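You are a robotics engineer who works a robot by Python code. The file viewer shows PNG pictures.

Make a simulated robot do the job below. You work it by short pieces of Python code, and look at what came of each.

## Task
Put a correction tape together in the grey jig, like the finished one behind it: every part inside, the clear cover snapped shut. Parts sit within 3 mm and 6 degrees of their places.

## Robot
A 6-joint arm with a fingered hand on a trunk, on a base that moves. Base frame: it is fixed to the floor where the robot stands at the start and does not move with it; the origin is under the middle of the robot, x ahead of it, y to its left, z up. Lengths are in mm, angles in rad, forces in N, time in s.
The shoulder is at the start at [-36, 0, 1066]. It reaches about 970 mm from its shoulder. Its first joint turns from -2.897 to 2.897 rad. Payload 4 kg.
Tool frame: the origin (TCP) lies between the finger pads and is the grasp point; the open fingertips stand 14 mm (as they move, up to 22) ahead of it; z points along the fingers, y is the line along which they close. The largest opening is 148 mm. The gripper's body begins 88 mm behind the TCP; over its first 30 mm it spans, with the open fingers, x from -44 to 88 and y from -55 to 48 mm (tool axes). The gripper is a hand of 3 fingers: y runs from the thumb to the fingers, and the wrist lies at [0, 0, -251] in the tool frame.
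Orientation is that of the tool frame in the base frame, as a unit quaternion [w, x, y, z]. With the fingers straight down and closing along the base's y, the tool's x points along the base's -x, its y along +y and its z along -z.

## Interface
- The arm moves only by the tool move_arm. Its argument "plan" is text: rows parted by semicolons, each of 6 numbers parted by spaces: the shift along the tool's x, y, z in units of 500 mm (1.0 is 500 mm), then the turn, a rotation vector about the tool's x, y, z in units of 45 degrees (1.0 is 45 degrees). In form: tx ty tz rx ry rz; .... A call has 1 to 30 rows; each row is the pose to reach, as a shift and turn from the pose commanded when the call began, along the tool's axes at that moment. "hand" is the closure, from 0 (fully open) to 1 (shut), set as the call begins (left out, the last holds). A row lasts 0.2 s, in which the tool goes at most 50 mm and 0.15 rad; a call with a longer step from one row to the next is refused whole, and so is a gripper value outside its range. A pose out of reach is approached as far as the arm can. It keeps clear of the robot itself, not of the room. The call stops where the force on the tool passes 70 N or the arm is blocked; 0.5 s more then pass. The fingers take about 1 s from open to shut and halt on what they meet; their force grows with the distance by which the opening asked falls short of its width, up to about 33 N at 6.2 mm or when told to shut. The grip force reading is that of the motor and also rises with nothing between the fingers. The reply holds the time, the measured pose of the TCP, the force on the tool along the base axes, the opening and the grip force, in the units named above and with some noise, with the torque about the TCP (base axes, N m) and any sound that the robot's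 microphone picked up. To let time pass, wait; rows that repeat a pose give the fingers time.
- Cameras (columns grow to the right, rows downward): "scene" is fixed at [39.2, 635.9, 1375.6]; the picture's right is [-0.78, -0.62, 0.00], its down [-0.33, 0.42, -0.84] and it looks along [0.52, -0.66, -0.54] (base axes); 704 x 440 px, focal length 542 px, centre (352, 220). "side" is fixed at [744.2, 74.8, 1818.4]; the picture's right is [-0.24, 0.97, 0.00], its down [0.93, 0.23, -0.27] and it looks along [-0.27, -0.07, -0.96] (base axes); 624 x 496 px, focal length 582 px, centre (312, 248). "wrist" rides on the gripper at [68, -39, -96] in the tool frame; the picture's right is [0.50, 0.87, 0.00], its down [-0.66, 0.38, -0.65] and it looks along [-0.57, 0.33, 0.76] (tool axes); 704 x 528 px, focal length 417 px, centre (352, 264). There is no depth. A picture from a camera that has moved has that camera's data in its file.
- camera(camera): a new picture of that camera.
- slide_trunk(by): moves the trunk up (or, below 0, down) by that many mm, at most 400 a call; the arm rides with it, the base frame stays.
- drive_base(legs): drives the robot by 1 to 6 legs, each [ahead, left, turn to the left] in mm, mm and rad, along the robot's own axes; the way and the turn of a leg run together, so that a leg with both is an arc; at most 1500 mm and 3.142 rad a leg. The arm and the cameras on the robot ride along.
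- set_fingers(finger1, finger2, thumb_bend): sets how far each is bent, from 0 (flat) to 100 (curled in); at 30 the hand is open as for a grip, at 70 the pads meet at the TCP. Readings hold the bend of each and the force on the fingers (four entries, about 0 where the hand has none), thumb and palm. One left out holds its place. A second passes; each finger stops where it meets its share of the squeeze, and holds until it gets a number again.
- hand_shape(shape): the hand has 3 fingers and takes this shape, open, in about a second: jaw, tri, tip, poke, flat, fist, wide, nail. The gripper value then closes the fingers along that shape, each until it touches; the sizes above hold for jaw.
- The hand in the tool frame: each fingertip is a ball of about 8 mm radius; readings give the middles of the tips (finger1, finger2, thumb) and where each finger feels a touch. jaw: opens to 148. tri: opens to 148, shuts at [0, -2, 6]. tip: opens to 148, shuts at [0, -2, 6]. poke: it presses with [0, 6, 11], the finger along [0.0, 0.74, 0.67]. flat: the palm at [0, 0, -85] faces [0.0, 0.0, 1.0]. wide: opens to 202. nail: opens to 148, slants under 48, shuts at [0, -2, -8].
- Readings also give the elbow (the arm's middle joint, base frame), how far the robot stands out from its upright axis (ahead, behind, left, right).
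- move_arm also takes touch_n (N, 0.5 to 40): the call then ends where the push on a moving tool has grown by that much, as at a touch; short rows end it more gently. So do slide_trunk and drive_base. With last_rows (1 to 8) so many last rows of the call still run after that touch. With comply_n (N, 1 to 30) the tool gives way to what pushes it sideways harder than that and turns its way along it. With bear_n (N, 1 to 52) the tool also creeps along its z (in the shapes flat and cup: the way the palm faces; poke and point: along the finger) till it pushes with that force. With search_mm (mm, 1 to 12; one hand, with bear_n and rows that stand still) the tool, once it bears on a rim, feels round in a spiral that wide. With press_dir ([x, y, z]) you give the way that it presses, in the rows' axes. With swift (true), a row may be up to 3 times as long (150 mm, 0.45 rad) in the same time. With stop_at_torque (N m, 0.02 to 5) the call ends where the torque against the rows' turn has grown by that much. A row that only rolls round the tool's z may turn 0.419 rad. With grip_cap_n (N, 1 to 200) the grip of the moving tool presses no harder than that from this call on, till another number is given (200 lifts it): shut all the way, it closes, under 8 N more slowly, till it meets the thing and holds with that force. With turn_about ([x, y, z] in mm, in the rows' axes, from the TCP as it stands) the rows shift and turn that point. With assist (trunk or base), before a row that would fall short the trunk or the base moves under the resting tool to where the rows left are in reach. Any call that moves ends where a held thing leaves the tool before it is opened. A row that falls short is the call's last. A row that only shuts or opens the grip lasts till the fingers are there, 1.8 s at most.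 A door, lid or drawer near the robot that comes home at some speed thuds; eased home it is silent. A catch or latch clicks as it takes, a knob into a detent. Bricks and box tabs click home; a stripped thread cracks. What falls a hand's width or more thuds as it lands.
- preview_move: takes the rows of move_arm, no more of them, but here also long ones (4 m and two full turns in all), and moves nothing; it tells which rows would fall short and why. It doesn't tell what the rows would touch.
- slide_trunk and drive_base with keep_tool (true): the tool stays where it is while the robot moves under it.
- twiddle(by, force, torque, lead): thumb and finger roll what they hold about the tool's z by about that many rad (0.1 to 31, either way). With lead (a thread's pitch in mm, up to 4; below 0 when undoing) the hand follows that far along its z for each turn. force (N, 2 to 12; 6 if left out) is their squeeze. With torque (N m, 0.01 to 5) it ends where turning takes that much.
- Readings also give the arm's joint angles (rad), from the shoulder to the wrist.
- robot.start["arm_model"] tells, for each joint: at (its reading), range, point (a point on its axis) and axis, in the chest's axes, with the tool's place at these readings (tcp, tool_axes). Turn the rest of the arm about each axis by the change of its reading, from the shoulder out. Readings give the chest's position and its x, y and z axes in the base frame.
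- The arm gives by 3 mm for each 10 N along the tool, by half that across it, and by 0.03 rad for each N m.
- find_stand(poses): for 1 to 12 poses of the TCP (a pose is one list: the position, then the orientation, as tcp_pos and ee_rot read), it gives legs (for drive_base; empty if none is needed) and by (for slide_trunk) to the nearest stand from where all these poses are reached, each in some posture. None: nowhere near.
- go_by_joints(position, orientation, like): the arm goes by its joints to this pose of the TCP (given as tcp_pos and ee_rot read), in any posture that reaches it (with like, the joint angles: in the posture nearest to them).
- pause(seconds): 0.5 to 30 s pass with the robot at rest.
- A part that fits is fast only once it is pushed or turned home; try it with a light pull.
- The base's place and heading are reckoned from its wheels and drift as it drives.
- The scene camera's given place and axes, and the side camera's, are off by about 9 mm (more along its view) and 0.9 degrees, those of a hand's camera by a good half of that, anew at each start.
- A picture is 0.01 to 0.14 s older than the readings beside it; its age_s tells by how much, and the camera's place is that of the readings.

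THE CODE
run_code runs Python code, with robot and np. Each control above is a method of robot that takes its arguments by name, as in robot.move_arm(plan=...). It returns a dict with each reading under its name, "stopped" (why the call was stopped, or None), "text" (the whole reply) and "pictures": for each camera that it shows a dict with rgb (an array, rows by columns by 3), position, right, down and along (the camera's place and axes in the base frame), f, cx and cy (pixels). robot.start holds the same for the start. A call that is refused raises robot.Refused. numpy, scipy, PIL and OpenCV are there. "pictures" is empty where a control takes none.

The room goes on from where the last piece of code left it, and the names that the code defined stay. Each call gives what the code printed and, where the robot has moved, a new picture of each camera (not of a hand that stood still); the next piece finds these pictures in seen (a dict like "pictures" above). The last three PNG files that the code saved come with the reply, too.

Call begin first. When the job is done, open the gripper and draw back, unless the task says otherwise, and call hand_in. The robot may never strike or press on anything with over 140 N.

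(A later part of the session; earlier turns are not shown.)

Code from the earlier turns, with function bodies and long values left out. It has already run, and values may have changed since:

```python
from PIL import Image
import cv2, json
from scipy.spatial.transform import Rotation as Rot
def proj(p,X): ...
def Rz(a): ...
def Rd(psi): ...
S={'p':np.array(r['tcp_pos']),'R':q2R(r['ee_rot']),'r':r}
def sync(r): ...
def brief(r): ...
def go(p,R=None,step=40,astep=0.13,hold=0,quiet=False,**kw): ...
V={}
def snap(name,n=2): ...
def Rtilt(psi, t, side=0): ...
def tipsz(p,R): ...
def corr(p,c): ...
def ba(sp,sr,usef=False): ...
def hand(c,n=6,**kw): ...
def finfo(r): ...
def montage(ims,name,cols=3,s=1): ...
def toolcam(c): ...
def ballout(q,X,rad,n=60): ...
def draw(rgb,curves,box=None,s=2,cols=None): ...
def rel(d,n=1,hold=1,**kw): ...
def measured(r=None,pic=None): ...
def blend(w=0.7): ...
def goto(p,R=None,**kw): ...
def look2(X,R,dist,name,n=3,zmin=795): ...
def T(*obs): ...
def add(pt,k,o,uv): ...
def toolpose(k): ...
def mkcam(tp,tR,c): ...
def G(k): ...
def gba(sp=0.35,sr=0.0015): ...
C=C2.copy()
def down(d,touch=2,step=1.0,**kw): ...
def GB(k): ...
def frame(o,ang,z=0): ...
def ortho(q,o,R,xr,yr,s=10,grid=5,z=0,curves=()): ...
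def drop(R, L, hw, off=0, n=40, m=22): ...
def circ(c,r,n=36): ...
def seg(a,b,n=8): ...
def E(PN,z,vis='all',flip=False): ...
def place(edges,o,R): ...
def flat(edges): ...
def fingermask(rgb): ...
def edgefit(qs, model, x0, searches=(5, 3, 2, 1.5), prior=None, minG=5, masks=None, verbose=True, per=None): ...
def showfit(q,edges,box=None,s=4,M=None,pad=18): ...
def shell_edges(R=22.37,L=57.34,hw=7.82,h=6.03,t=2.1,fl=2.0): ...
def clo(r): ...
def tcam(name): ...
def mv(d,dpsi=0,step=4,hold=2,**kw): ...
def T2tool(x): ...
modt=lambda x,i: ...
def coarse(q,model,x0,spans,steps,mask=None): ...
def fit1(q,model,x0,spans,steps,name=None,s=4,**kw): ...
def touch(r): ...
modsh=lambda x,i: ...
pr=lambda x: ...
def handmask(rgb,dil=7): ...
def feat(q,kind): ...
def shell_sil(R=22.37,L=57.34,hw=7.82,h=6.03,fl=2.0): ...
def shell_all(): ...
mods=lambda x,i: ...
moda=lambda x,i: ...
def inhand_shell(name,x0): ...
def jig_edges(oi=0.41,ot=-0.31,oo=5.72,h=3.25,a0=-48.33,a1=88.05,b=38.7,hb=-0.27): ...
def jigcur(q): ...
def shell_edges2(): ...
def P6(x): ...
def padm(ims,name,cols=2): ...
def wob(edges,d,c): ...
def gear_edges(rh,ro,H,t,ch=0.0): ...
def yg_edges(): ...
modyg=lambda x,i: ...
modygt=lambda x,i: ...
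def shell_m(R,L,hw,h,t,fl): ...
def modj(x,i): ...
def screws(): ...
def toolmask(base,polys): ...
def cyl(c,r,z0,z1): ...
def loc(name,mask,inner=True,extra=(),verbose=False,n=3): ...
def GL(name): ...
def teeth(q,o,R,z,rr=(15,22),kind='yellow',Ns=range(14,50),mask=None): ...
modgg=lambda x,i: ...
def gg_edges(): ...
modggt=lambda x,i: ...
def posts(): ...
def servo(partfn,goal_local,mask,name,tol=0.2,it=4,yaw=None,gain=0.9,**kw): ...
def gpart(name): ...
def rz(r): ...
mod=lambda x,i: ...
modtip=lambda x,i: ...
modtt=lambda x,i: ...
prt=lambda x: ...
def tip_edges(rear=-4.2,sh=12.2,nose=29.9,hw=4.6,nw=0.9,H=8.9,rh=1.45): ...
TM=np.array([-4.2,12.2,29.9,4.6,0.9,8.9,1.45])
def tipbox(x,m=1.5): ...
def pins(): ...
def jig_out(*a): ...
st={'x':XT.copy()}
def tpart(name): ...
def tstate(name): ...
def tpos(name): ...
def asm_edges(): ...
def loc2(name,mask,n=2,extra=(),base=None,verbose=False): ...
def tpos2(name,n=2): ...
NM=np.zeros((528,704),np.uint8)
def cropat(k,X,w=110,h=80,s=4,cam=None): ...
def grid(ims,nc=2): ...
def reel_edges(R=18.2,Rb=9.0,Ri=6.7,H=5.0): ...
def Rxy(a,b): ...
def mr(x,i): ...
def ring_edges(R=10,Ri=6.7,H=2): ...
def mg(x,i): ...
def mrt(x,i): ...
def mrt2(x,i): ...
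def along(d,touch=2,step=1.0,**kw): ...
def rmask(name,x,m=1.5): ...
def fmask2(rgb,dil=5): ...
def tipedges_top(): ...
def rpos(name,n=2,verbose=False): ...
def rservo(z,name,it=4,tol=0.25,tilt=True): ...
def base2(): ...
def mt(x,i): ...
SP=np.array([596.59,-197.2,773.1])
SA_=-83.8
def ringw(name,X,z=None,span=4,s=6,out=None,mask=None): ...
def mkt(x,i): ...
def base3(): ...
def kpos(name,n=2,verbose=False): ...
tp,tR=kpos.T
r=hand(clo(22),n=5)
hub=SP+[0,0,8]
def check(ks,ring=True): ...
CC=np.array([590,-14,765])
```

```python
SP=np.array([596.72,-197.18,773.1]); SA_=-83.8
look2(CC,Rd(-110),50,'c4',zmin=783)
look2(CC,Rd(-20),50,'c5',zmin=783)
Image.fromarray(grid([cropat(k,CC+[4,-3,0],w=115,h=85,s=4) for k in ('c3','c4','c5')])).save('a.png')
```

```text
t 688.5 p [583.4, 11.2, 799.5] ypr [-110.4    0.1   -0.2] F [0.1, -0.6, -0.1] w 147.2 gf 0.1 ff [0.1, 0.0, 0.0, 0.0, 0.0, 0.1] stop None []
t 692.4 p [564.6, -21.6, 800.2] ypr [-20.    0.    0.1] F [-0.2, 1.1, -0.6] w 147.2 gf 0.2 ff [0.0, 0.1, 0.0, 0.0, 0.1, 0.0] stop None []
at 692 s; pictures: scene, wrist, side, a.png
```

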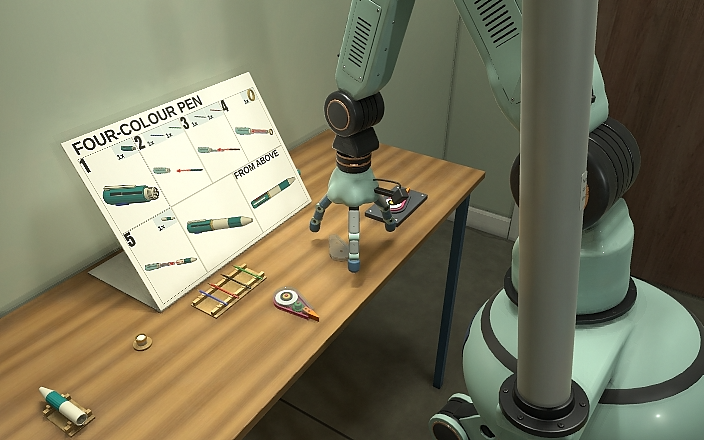

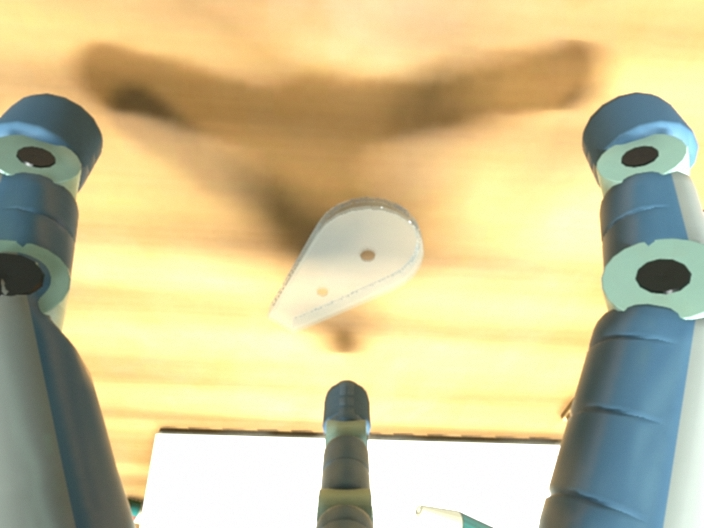

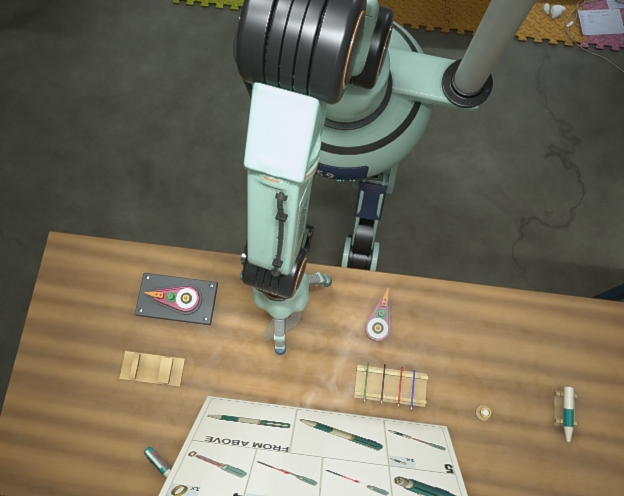

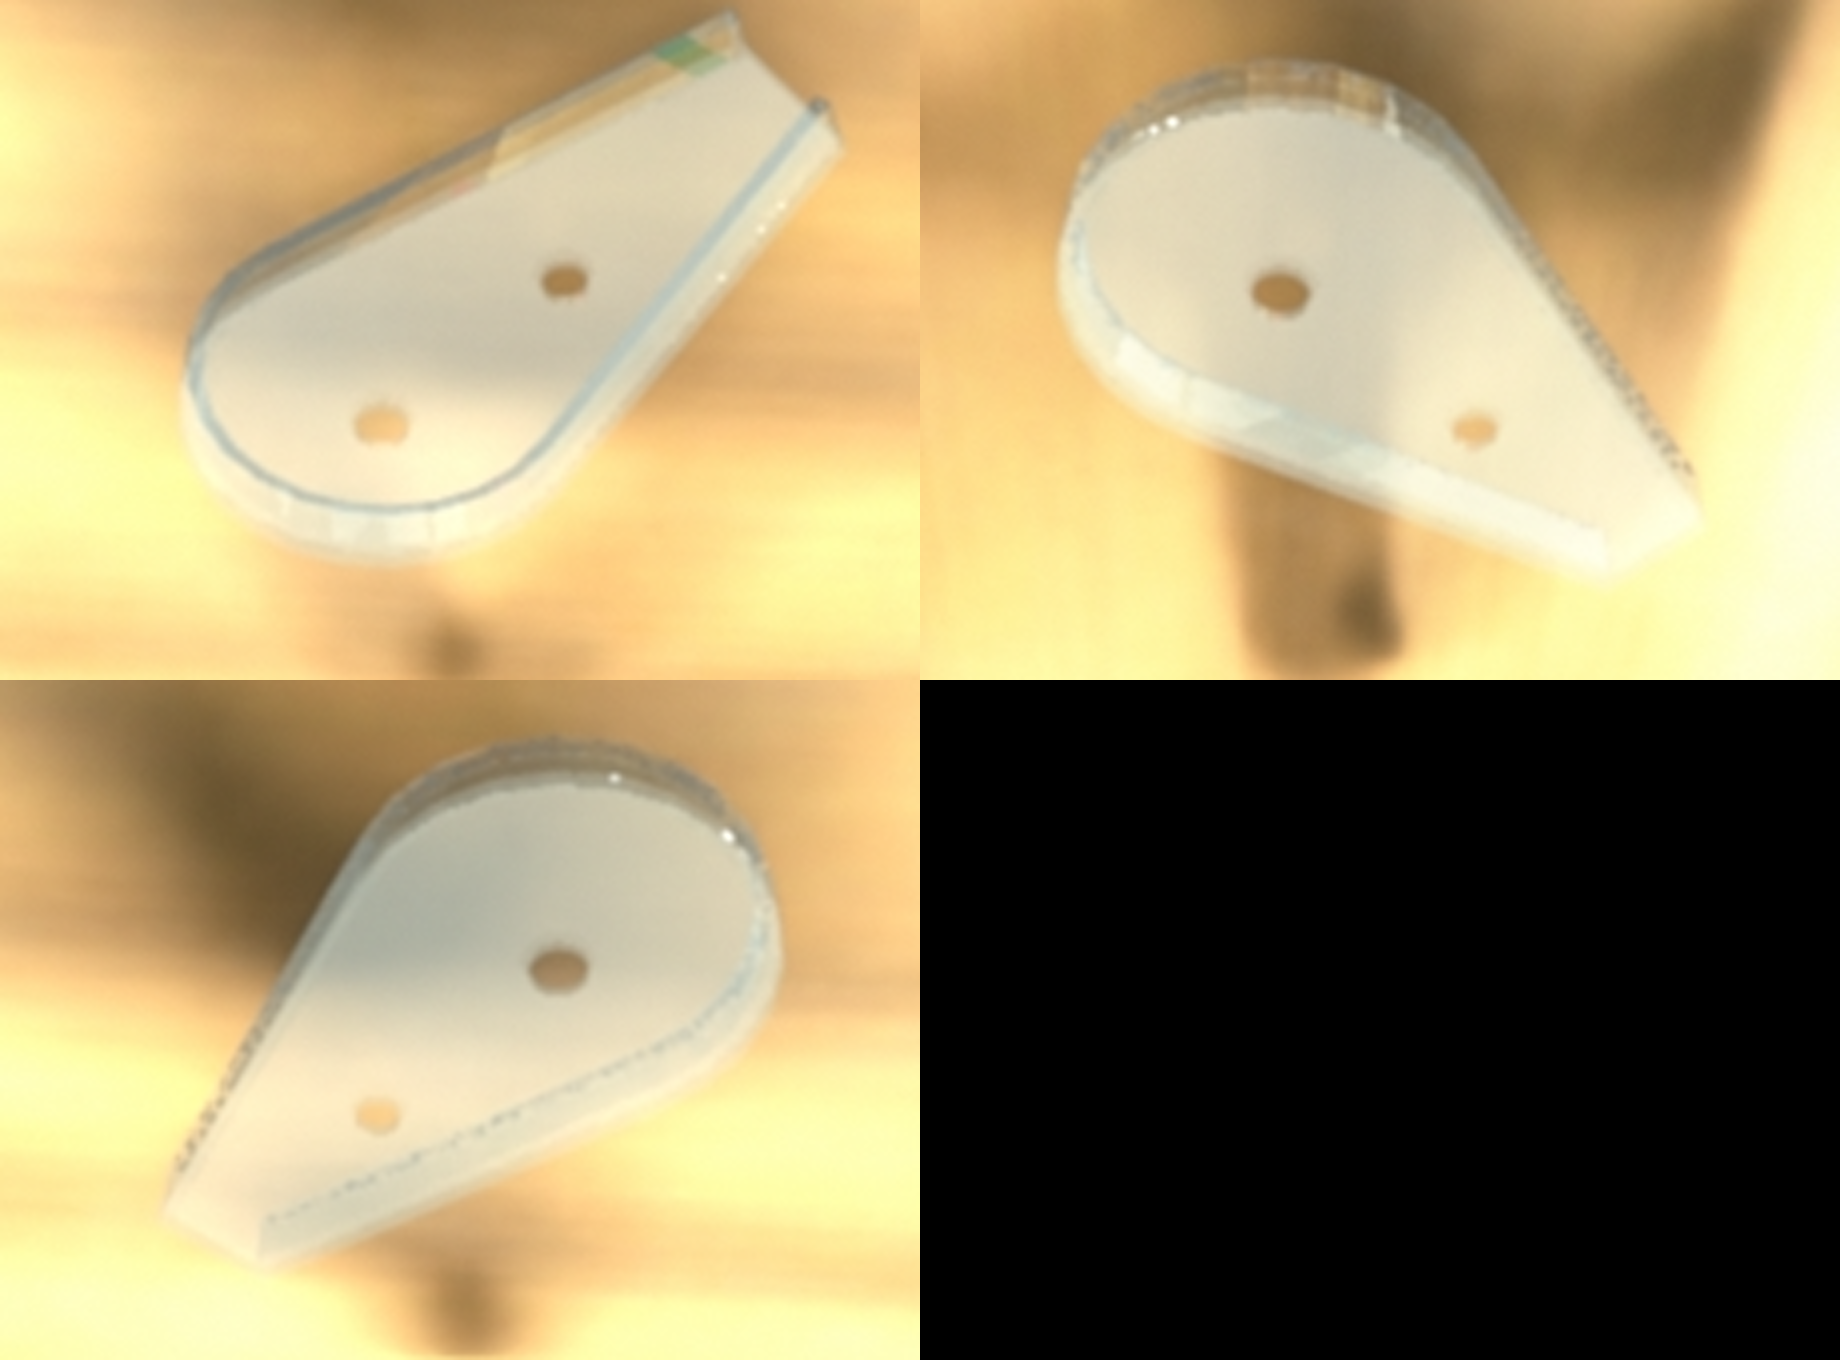

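```python
def cover_edges(R=22.4,L=57.3,hw=7.9,H=7.0,r1=2.9,r2=2.3,d=27.9):
    return [E(drop(R,L,hw),0,'back'),E(drop(R,L,hw),-H,'front'),E(seg((L,-6),(L,6)),0,'all'),E(circ((0,0),r1,20),0,'all'),E(circ((d,0),r2,16),0,'all')]
ks=['c3','c4','c5']; qs=[G(k) for k in ks]
def mc(x,i): return place(cover_edges(*x[4:11]),x[:3]+x[11+3*i:14+3*i],Rz(x[3]))
x0=np.r_[582.1,-9.05,768.4,-33.2,22.4,57.3,7.9,7.0,2.9,2.3,27.9,np.zeros(9)]
for i,q in enumerate(qs):
    d=coarse(q,lambda d,j:place(cover_edges(),x0[:3]+[d[0],d[1],0],Rz(-33.2)),[0,0],(3,3),(0.3,0.3),mask=NM); x0[11+3*i:13+3*i]=d; print(d)
xc=edgefit(qs,mc,x0,searches=(3,2,1.5),masks=[NM]*3,minG=2.5,prior=lambda x:x[11:]/0.25)
Image.fromarray(grid([showfit(qs[i],mc(xc,i),M=edgefit.M[i],s=4) for i in range(3)],2)).save('a.png')
```

```text
[ 1.5 -0.9]
[-0.  -0.3]
[ 0.6 -0. ]
fit [582.81  -9.17 768.62 -33.3   22.43  56.08   8.26   7.88   2.91   2.32  27.71   0.06  -0.99  -0.71  -0.63   0.07   0.81   0.12   0.06   0.01] n [115, 121, 102] medres 0.26 px
at 692 s; pictures: a.png
```

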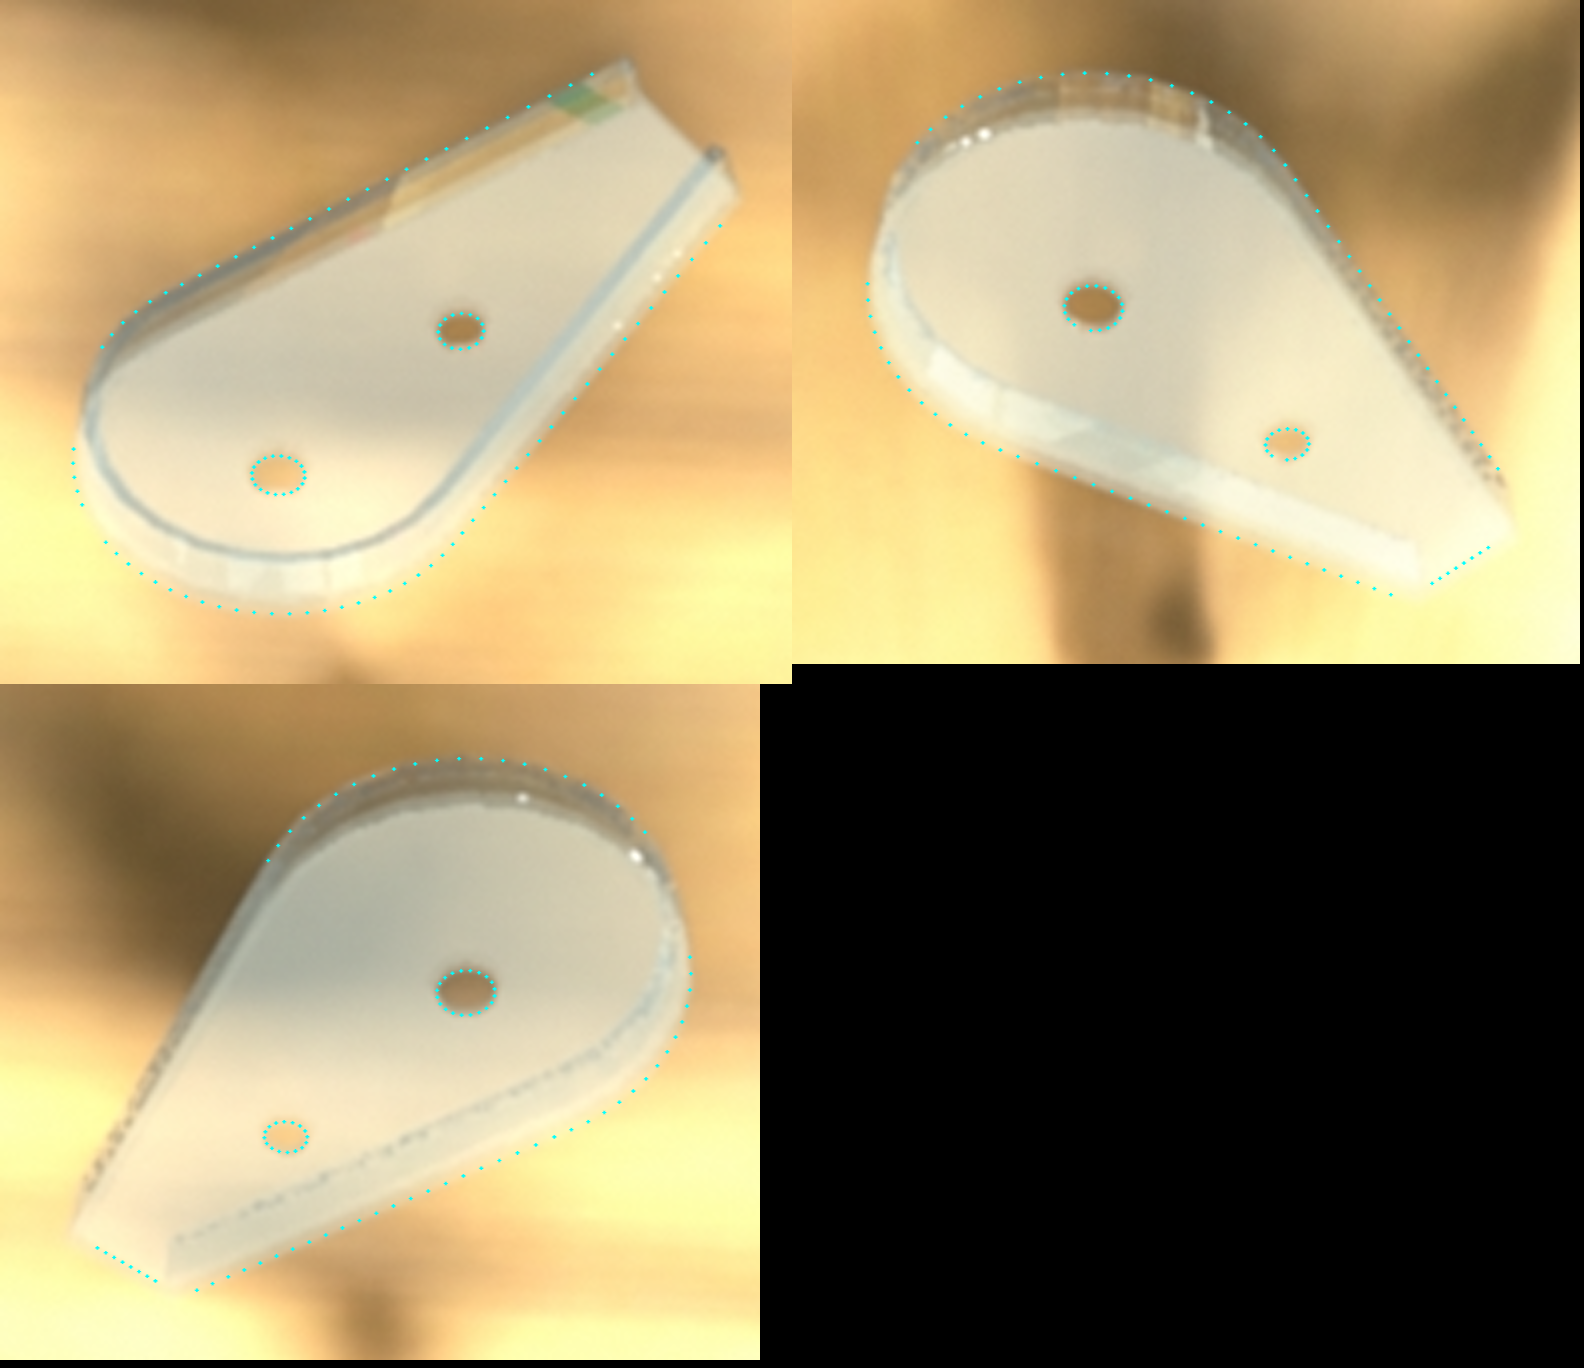

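```python
CM=xc[4:11].copy(); CT=xc[:3].copy(); CA=xc[3]
hc=np.array([0.8,-1.0,0]); psi=CA+30
r=hand(clo(33),n=6); print(r['shape'],r['fingertips'],r['gripper_width'])
cen=CT+Rz(CA)@[0.8,0,0]; tgt=cen-Rd(psi)@hc; tgt[2]=777
goto(tgt,Rd(psi),step=10)
snap('c6',3); tp,tR=toolpose('c6')
def mct(x,i): return place(cover_edges(*CM),*T2tool(x))
x0=np.r_[tR.T@(CT-tp),-30,0,0]; print(x0)
FC=fmask2(V['c6']['rgb']); 
x=fit1(tcam('c6'),mct,x0,(2.4,2.4),(0.3,0.3),name='a.png',s=6,minG=2.5,prior=lambda x:[(x[2]-x0[2])/0.1,x[4]/0.3,x[5]/0.3])
```

```text
nail [[29.6, 16.1, -6.4], [-27.5, 15.6, -7.2], [0.1, -33.5, -6.8]] 49.9
t 697.6 p [583.6, -8.5, 776.1] ypr [-3.2 -0.2  0.2] F [0.0, 0.1, -0.9] w 49.9 gf 0.0 ff [0.0, 0.0, 0.1, 0.0, 0.0, 0.0] stop None []
[  0.66  -0.7    7.87 -30.     0.     0.  ]
fit [  1.31  -0.53   7.78 -29.95   0.05   0.05] n [106] medres 0.31 px
at 698 s; pictures: scene, wrist, side, a.png
```

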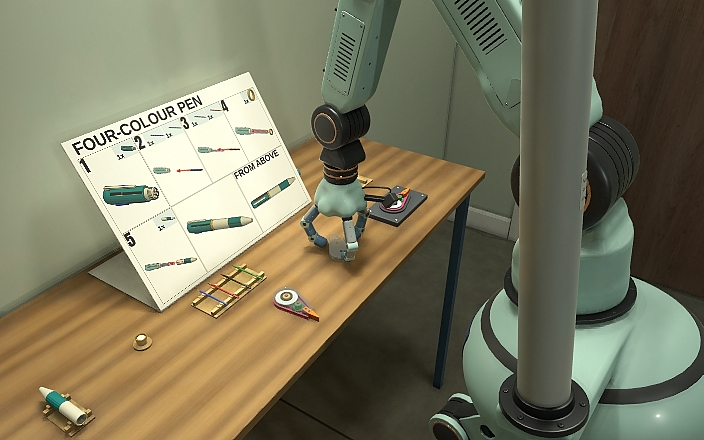

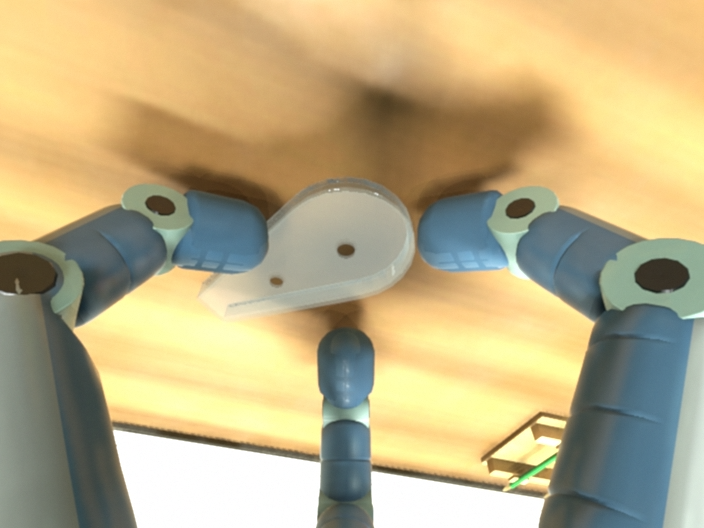

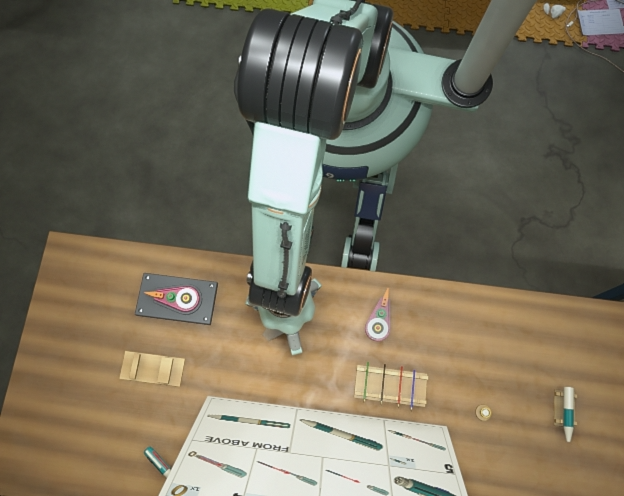

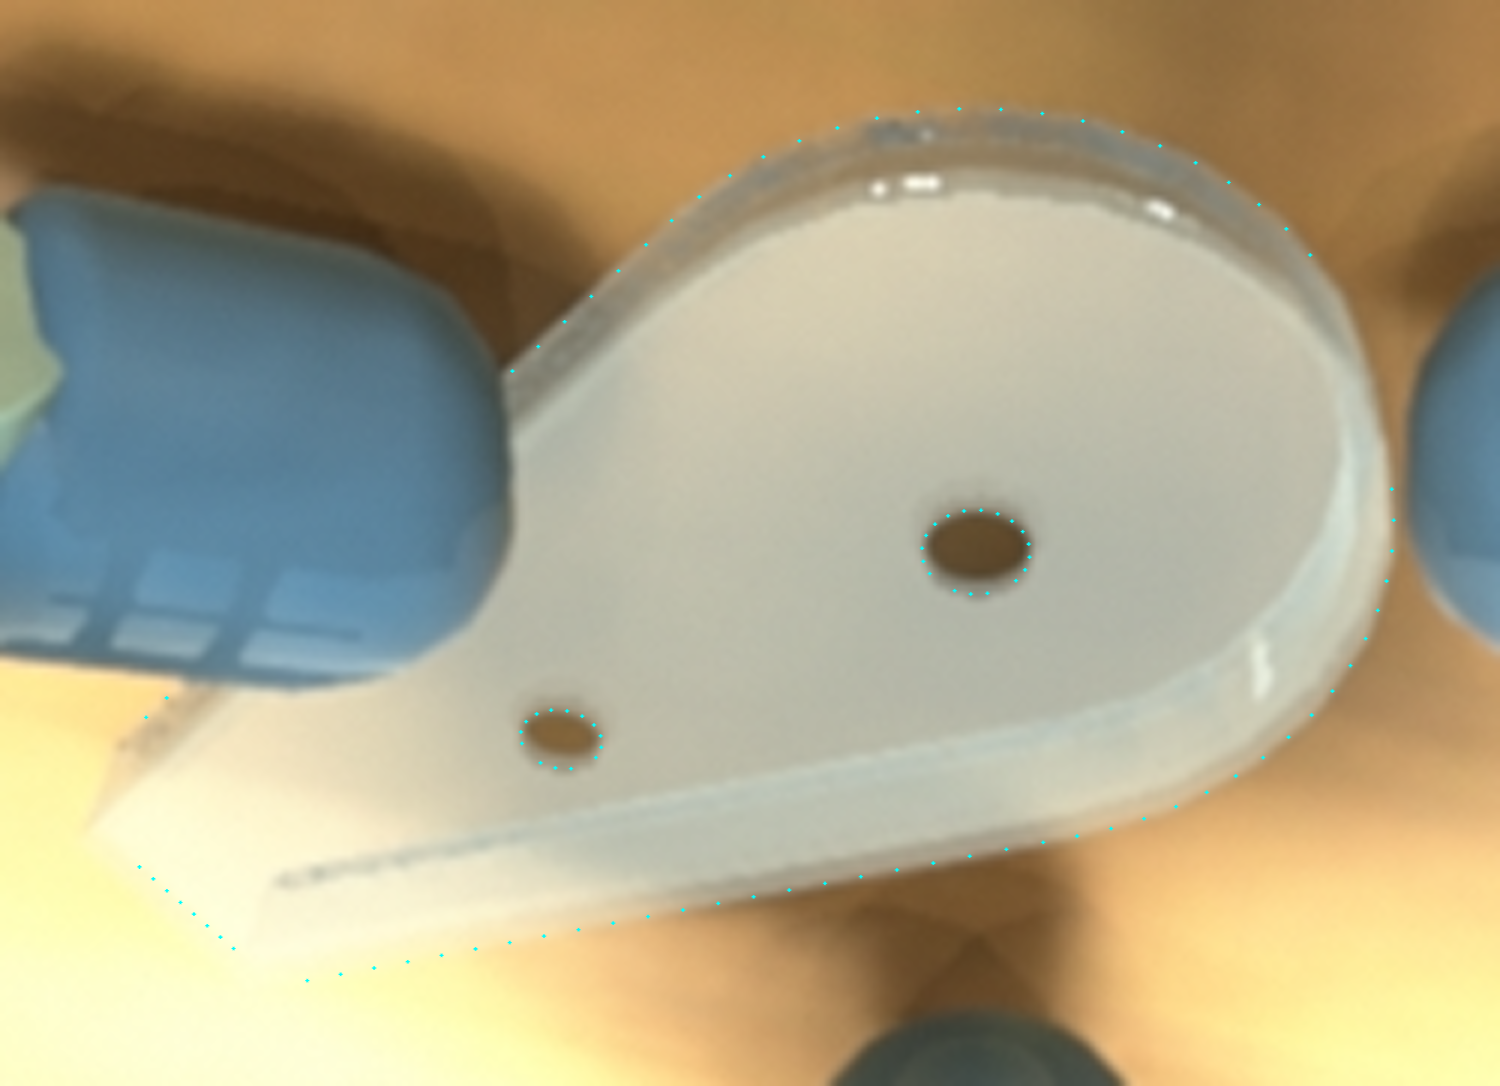

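```python
r=hand(clo(31.5),n=5); print(r['fingertips'],r['gripper_width'])
along([-0.2,0.1,12.5],touch=2,step=1.5)
r=down(7,touch=2,step=0.5)
r=hand(1.0,n=9,grip_cap_n=4,bear_n=2.5); sync(r); brief(r); print(r['fingertips'])
snap('c7',2)
pr=lambda x:[x[4]/3,x[5]/3]
x=fit1(tcam('c7'),mct,[1.5,-0.6,-8.8,-30,0,0],(2,2),(0.4,0.4),s=5,minG=2.5,prior=pr); a=fit1.im
r=mv([0,0,3.5],step=1.5,hold=2)
snap('c8',2); x=fit1(tcam('c8'),mct,x,(1.2,1.2),(0.4,0.4),s=5,minG=2.5,prior=pr)
r=robot.pause(seconds=4); S['r']=r; brief(r)
snap('c9',2); x=fit1(tcam('c9'),mct,x,(1.2,1.2),(0.4,0.4),s=5,minG=2.5,prior=pr)
Image.fromarray(grid([a,fit1.im],1)).save('a.png')
```

```text
[[27.0, 15.6, -7.9], [-27.0, 16.1, -8.0], [-0.1, -32.7, -7.9]] 47.7
t 701.2 p [585.3, -8.4, 763.5] ypr [-3.2 -0.3  0.2] F [-0.4, 0.5, 0.0] w 47.7 gf 0.1 ff [0.0, 0.0, 0.1, 0.0, 0.0, 0.1] stop None []
t 703.6 p [584.8, -9.7, 759.9] ypr [-3.2 -0.2  0.2] F [0.5, 0.2, 0.1] w 48.1 gf 0.0 ff [0.0, 0.2, 0.0, 0.0, 0.1, 0.0] stop stopped in row 10: the force on the tool changed by as much as was asked; the commanded pose now lies on the row's line, as far along as the tool got ["stopped in row 10: the force on the tool changed by as much as was asked; the commanded pose now lies on the row's line, as far along as the tool got"]
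t 706.0 p [584.1, -8.1, 759.8] ypr [-3.2 -0.2  0.1] F [0.6, 1.0, 1.8] w 45.8 gf 4.3 ff [3.0, 3.0, 0.0, 0.1, 5.2, 0.0] stop None ['touch: [[21.0, 10.6, -7.9], [-21.4, 9.9, -8.0], [-1.4, -25.8, -5.2]]']
[[25.3, 13.5, -8.9], [-24.9, 14.2, -8.9], [0.7, -30.5, -8.7]]
fit [  0.63  -1.07  -9.81 -28.74   0.51  -0.15] n [108] medres 0.34 px
t 707.1 p [584.1, -8.8, 761.9] ypr [-3.2 -0.2  0.2] F [-0.6, 0.1, 0.8] w 45.8 gf 4.1 ff [2.1, 2.8, 0.0, 0.0, 2.9, 0.0] stop None ['touch: [[20.1, 9.9, -8.9], [-20.7, 9.5, -8.7], [-2.5, -26.0, -7.5]]']
fit [  0.56  -1.45  -9.47 -29.5    0.44   0.75] n [99] medres 0.18 px
t 711.1 p [584.1, -8.8, 761.9] ypr [-3.2 -0.2  0.2] F [-0.1, 0.3, -0.3] w 46.4 gf 4.4 ff [1.7, 2.6, 0.0, 0.0, 2.9, 0.1] stop None ['touch: [[20.5, 11.6, -8.1], [-21.0, 10.2, -8.4], [-2.7, -24.0, -7.8]]']
fit [  0.63  -0.73  -9.99 -29.01   0.55  -0.62] n [107] medres 0.33 px
at 711 s; pictures: scene, wrist, side, a.png
```

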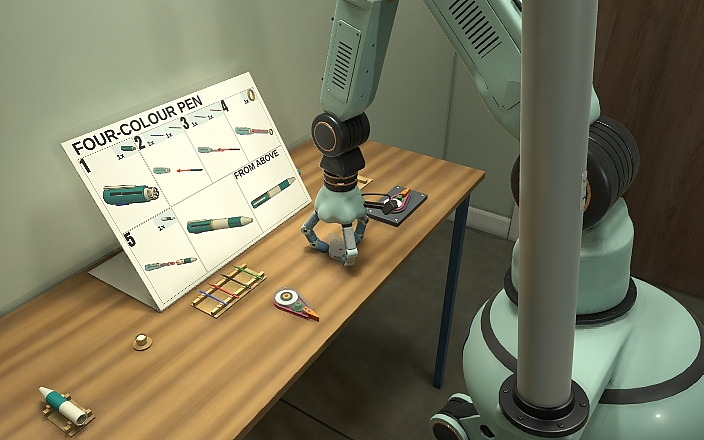

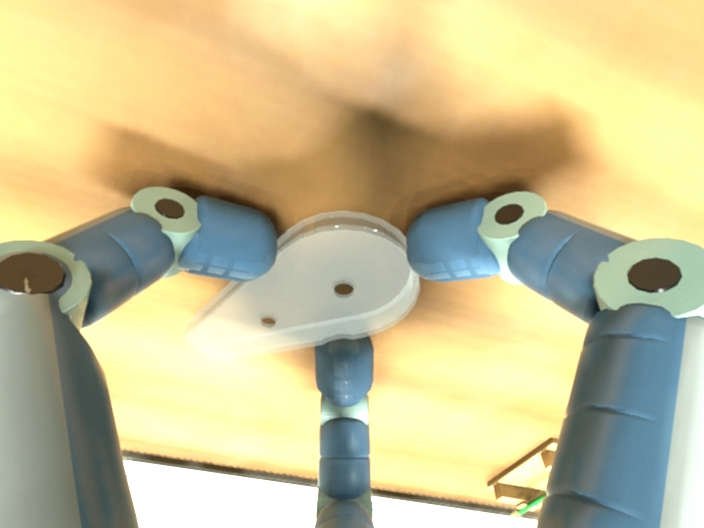

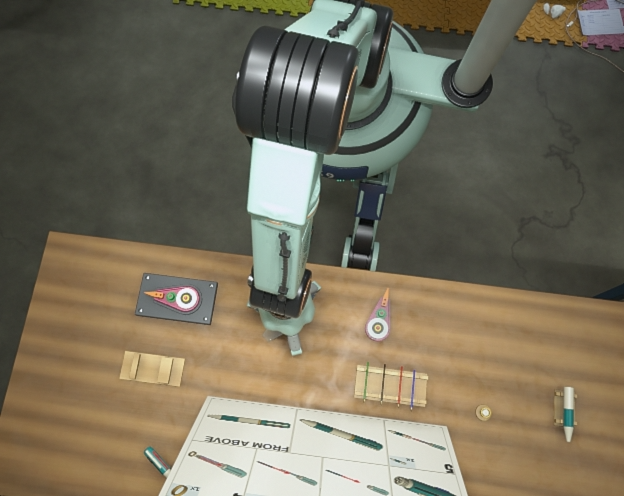

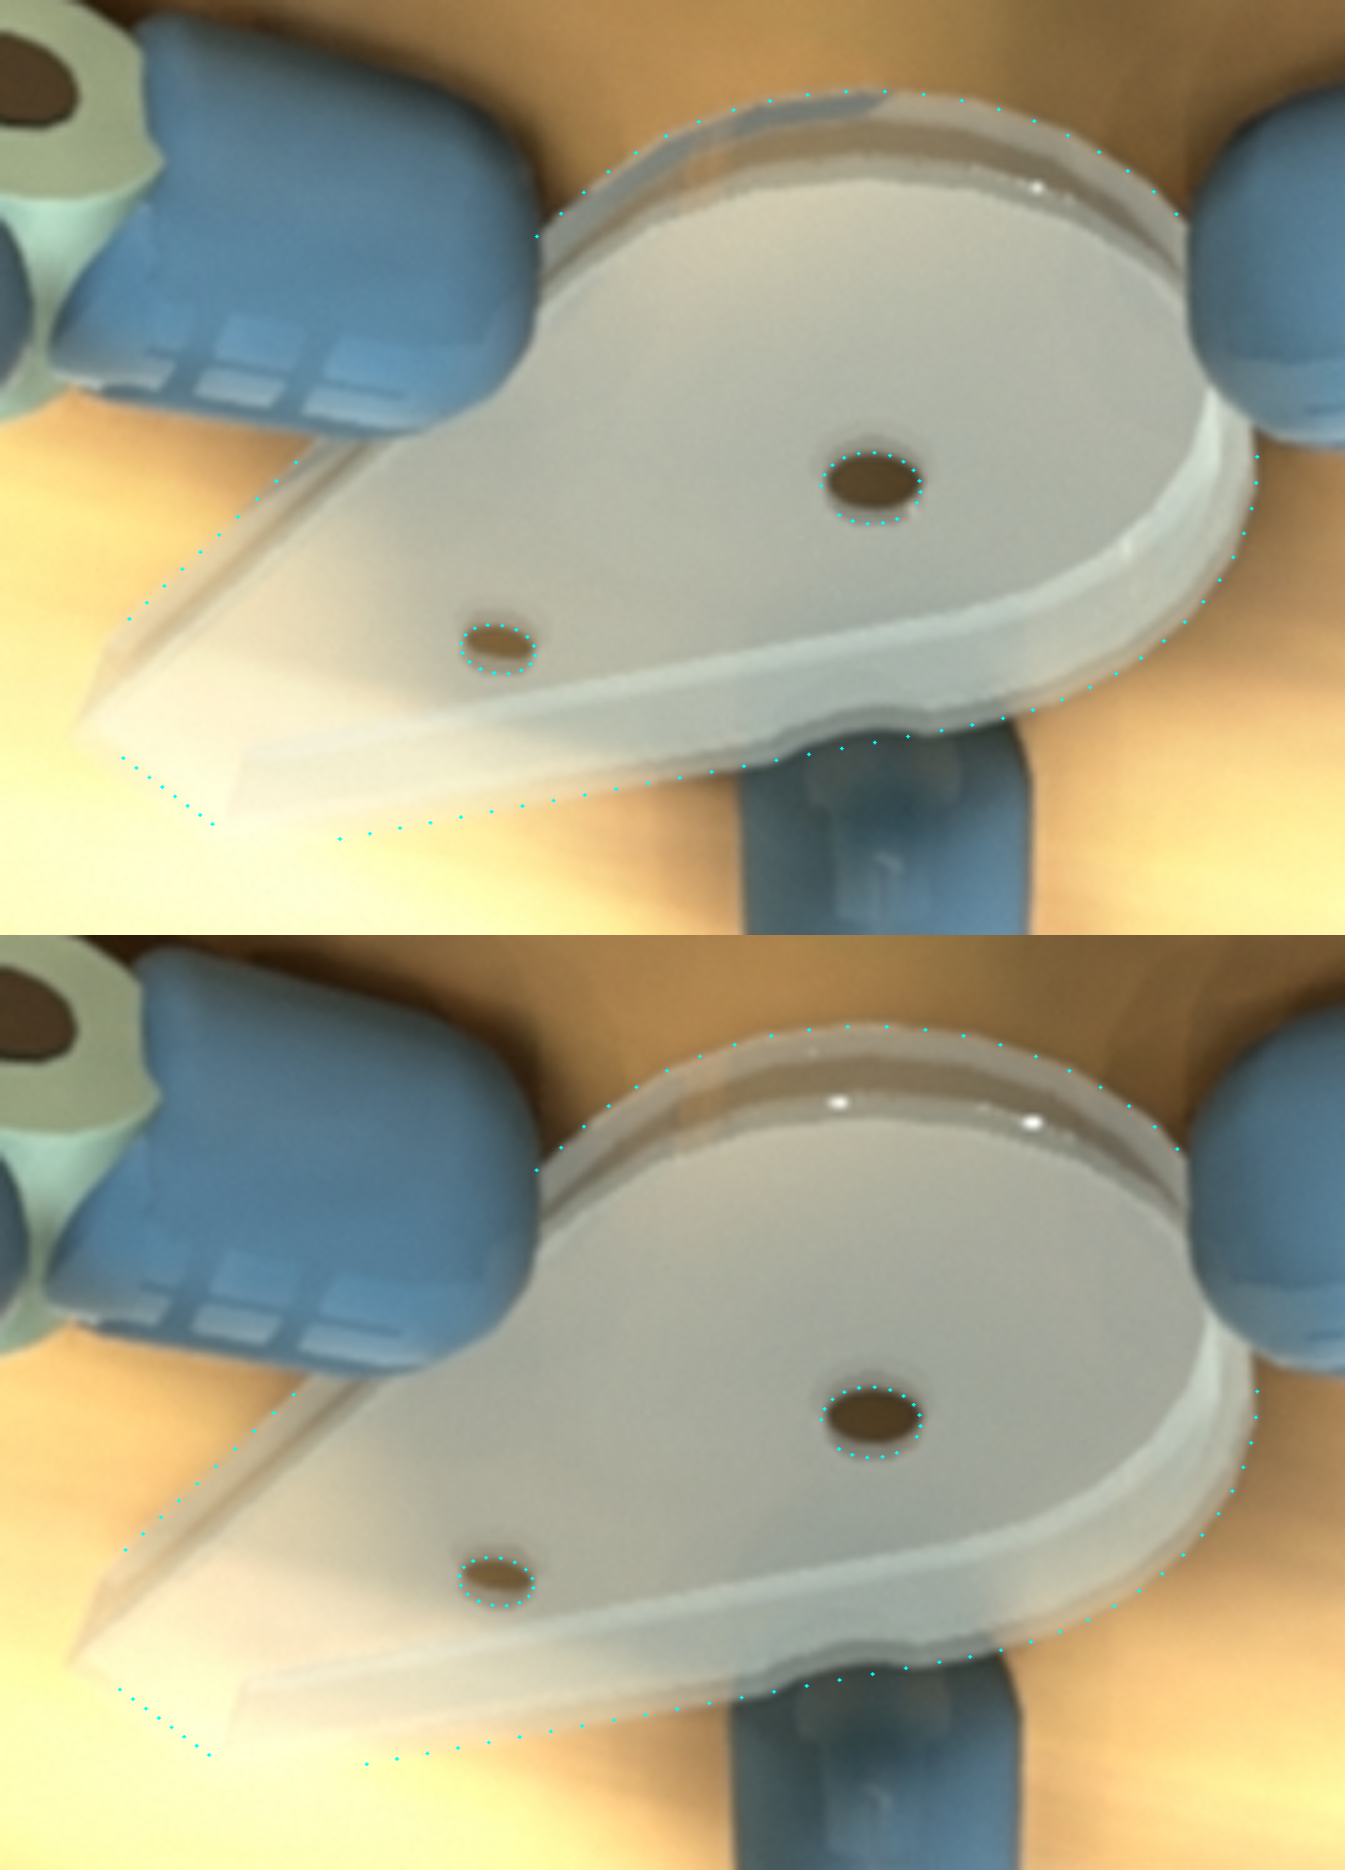

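```python
psiJ=SA_+29.2
go([586,-20,795],Rd(-8),step=6,astep=0.05,quiet=True)
r=go([600,-95,796],Rd(psiJ),step=12,astep=0.07,hold=2)
snap('c10',3); x=fit1(tcam('c10'),mct,x,(1.2,1.2),(0.4,0.4),s=5,minG=2.5,prior=pr,name='a.png'); st['c']=x.copy()
```

```text
t 715.6 p [599.9, -94.4, 795.1] ypr [-54.5  -0.2  -0. ] F [0.0, 0.6, 0.3] w 45.9 gf 3.9 ff [1.4, 2.7, 0.1, 0.0, 2.6, 0.0] stop None ['touch: [[19.5, 9.4, -9.5], [-21.5, 9.4, -7.7], [-2.8, -24.3, -8.3]]']
fit [  0.72  -1.13  -9.59 -29.67   0.49  -0.08] n [102] medres 0.27 px
at 716 s; pictures: scene, wrist, side, a.png
```

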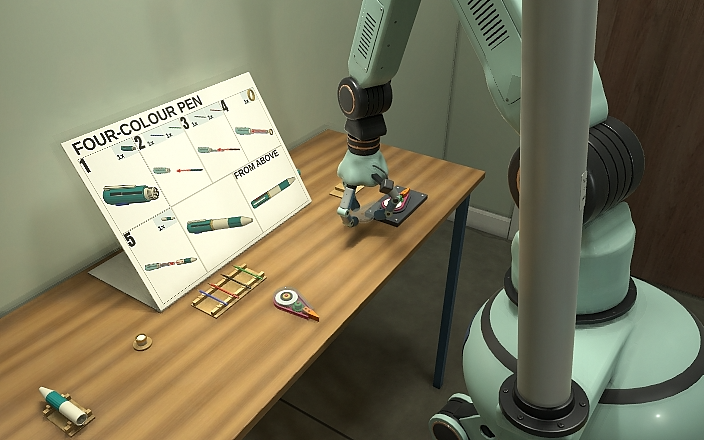

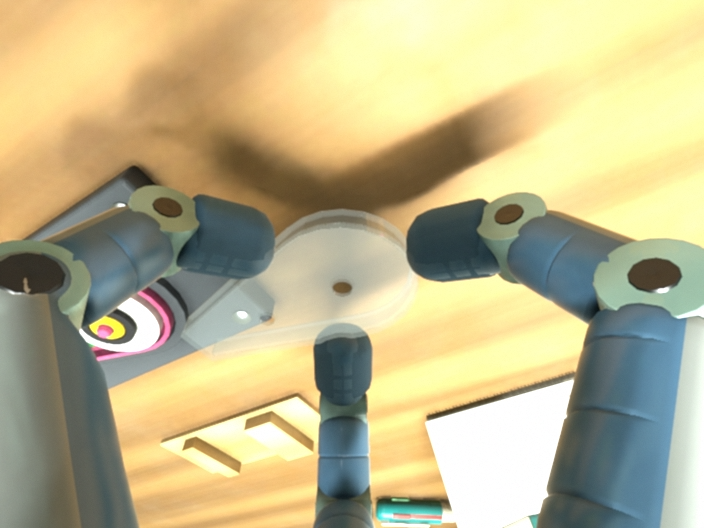

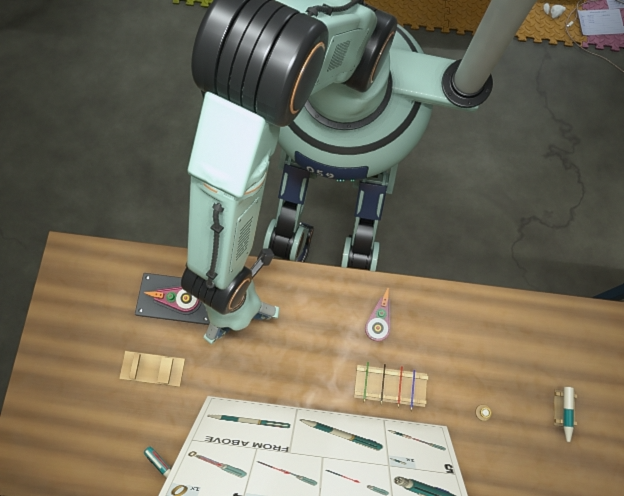

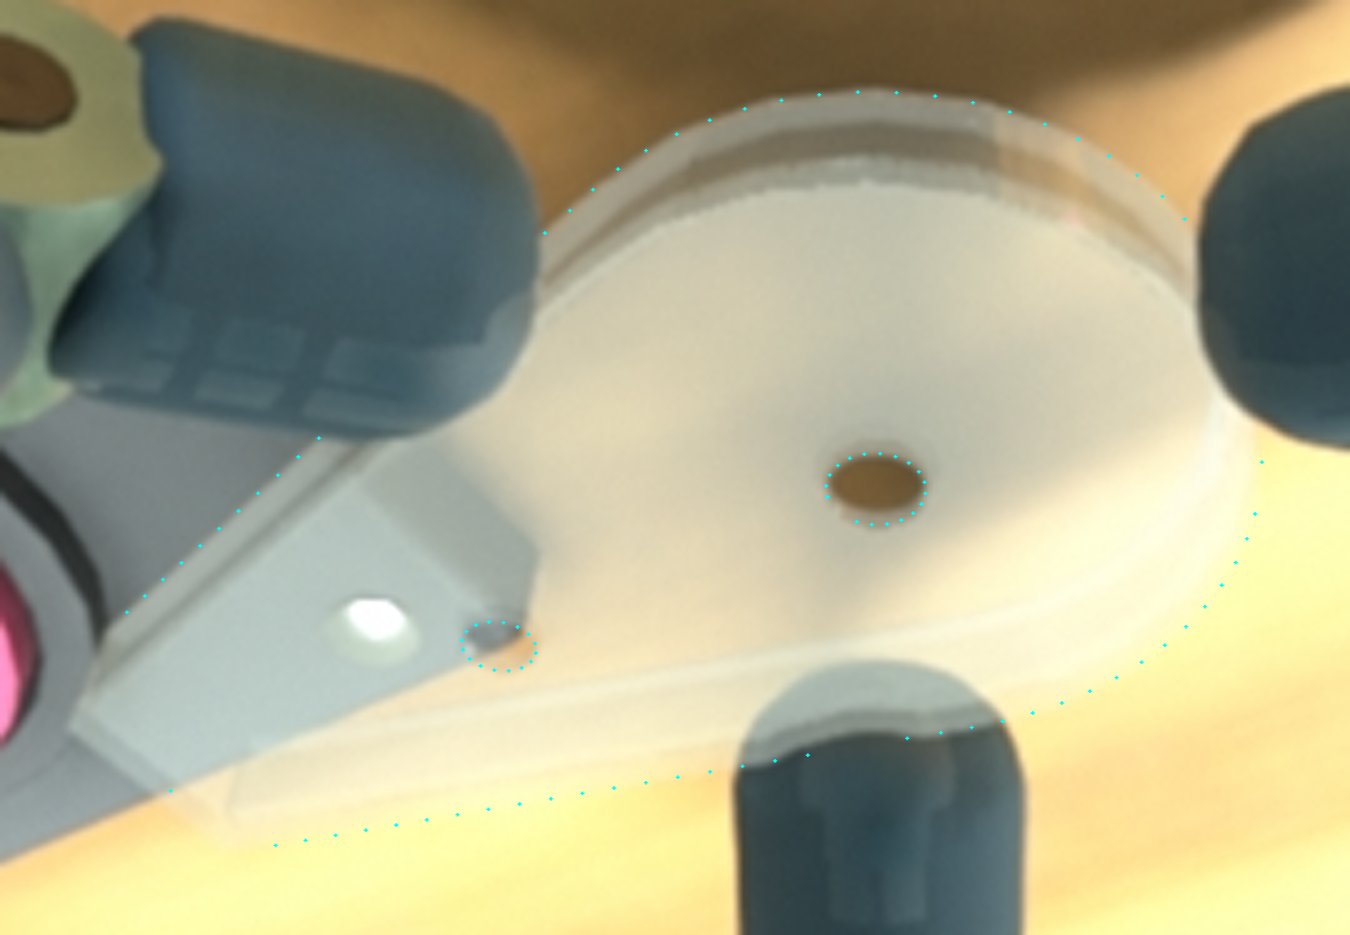

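```python
f=V['c9']['rgb'].astype(int); FC=((f[...,2]>f[...,0]+12)|((f[...,1]>f[...,0]+14)&(f.sum(2)<620))).astype(np.uint8)
FC=cv2.morphologyEx(FC,cv2.MORPH_OPEN,np.ones((3,3))); FC=cv2.dilate(cv2.morphologyEx(FC,cv2.MORPH_CLOSE,np.ones((25,25))),np.ones((7,7)))
FC[235:,:85]=1; FC[235:,590:]=1; FC[320:,:130]=1; FC[322:345,312:375]=1
def cband(x,w=5):
    m=np.zeros((528,704),np.uint8); q=toolcam(C); o,R=T2tool(x)
    for off,z in ((0,0),(0,-CM[3]),(-2.2,-2),(-2.2,-CM[3])):
        Pp=E(drop(CM[0],CM[1],CM[2],off),z)[0]; uv=proj(q,o+Pp@R.T); cv2.polylines(m,[np.round(uv).astype(np.int32)],False,1,w)
    return m
def base4(): return base2()+place(reel_edges(18.75,9.2,6.6,5)[:1],np.array([-1.08,-0.18,9.56]),np.eye(3))+place([E(circ((0,0),10.2,48),0,'back'),E(circ((0,0),10.2,48),-2.1,'front')],np.array([-1.01,-0.21,11.93]),np.eye(3))
def cpos(name,n=2,verbose=False,fit=True):
    tp,tR=loc2(name,FC|cband(st['c']),n=n,base=base4(),verbose=verbose); x0=st['c'].copy()
    if fit:
        x=edgefit([tcam(name)],mct,x0,searches=(2,1.5),masks=[FC],verbose=verbose,minG=2.5,prior=lambda x:np.r_[(x[2]+9.6)/0.05,(x[4]-0.4)/0.2,x[5]/0.2])
        cpos.im=showfit(tcam(name),mct(x,0),M=edgefit.M[0],s=5); st['c']=x
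    x=st['c']; o,R=T2tool(x); b=o+R@[0,0,-CM[3]]; w=Rz(loc.S[1]).T@(tp+tR@b-loc.S[0]); Rw=Rz(loc.S[1]).T@tR@R
    e=Rot.from_matrix(Rw).as_euler('ZYX',degrees=True); cpos.T=(tp,tR)
    print('cover rim in shell',w,'ypr',e,'inhand',x,'locx',loc.x); return w,e
R_=Rd(SA_+29.5); tgt=SP-R_@np.r_[st['c'][:2],0]; tgt[2]=795
go(tgt,R_,step=12,hold=1,quiet=True); tgt[2]=788.5
r=go(tgt,R_,step=3,hold=2)
w,e=cpos('c11',verbose=True)
Image.fromarray(loc.im).save('a.png'); Image.fromarray(cpos.im).save('b.png')
```

```text
t 719.0 p [598.3, -196.6, 788.9] ypr [-54.4  -0.2  -0. ] F [-0.3, -0.2, 0.3] w 45.6 gf 4.1 ff [1.5, 2.7, 0.0, 0.0, 2.7, 0.0] stop None ['touch: [[21.8, 10.1, -8.1], [-20.8, 9.2, -8.0], [-1.9, -25.3, -7.8]]']
fit [ 0.15  0.22 -0.29 -0.16  0.01 -0.02 -0.08 -0.14 -0.  ] n [290] medres 0.30 px
fit [  1.12  -1.44  -9.59 -28.18   0.32  -0.18] n [98] medres 0.39 px
cover rim in shell [-0.57  0.16 17.45] ypr [ 1.24  0.3  -0.09] inhand [  1.12  -1.44  -9.59 -28.18   0.32  -0.18] locx [ 0.15  0.22 -0.29 -0.16  0.01 -0.02 -0.08 -0.14 -0.  ]
at 719 s; pictures: scene, wrist, side, a.png, b.png
```

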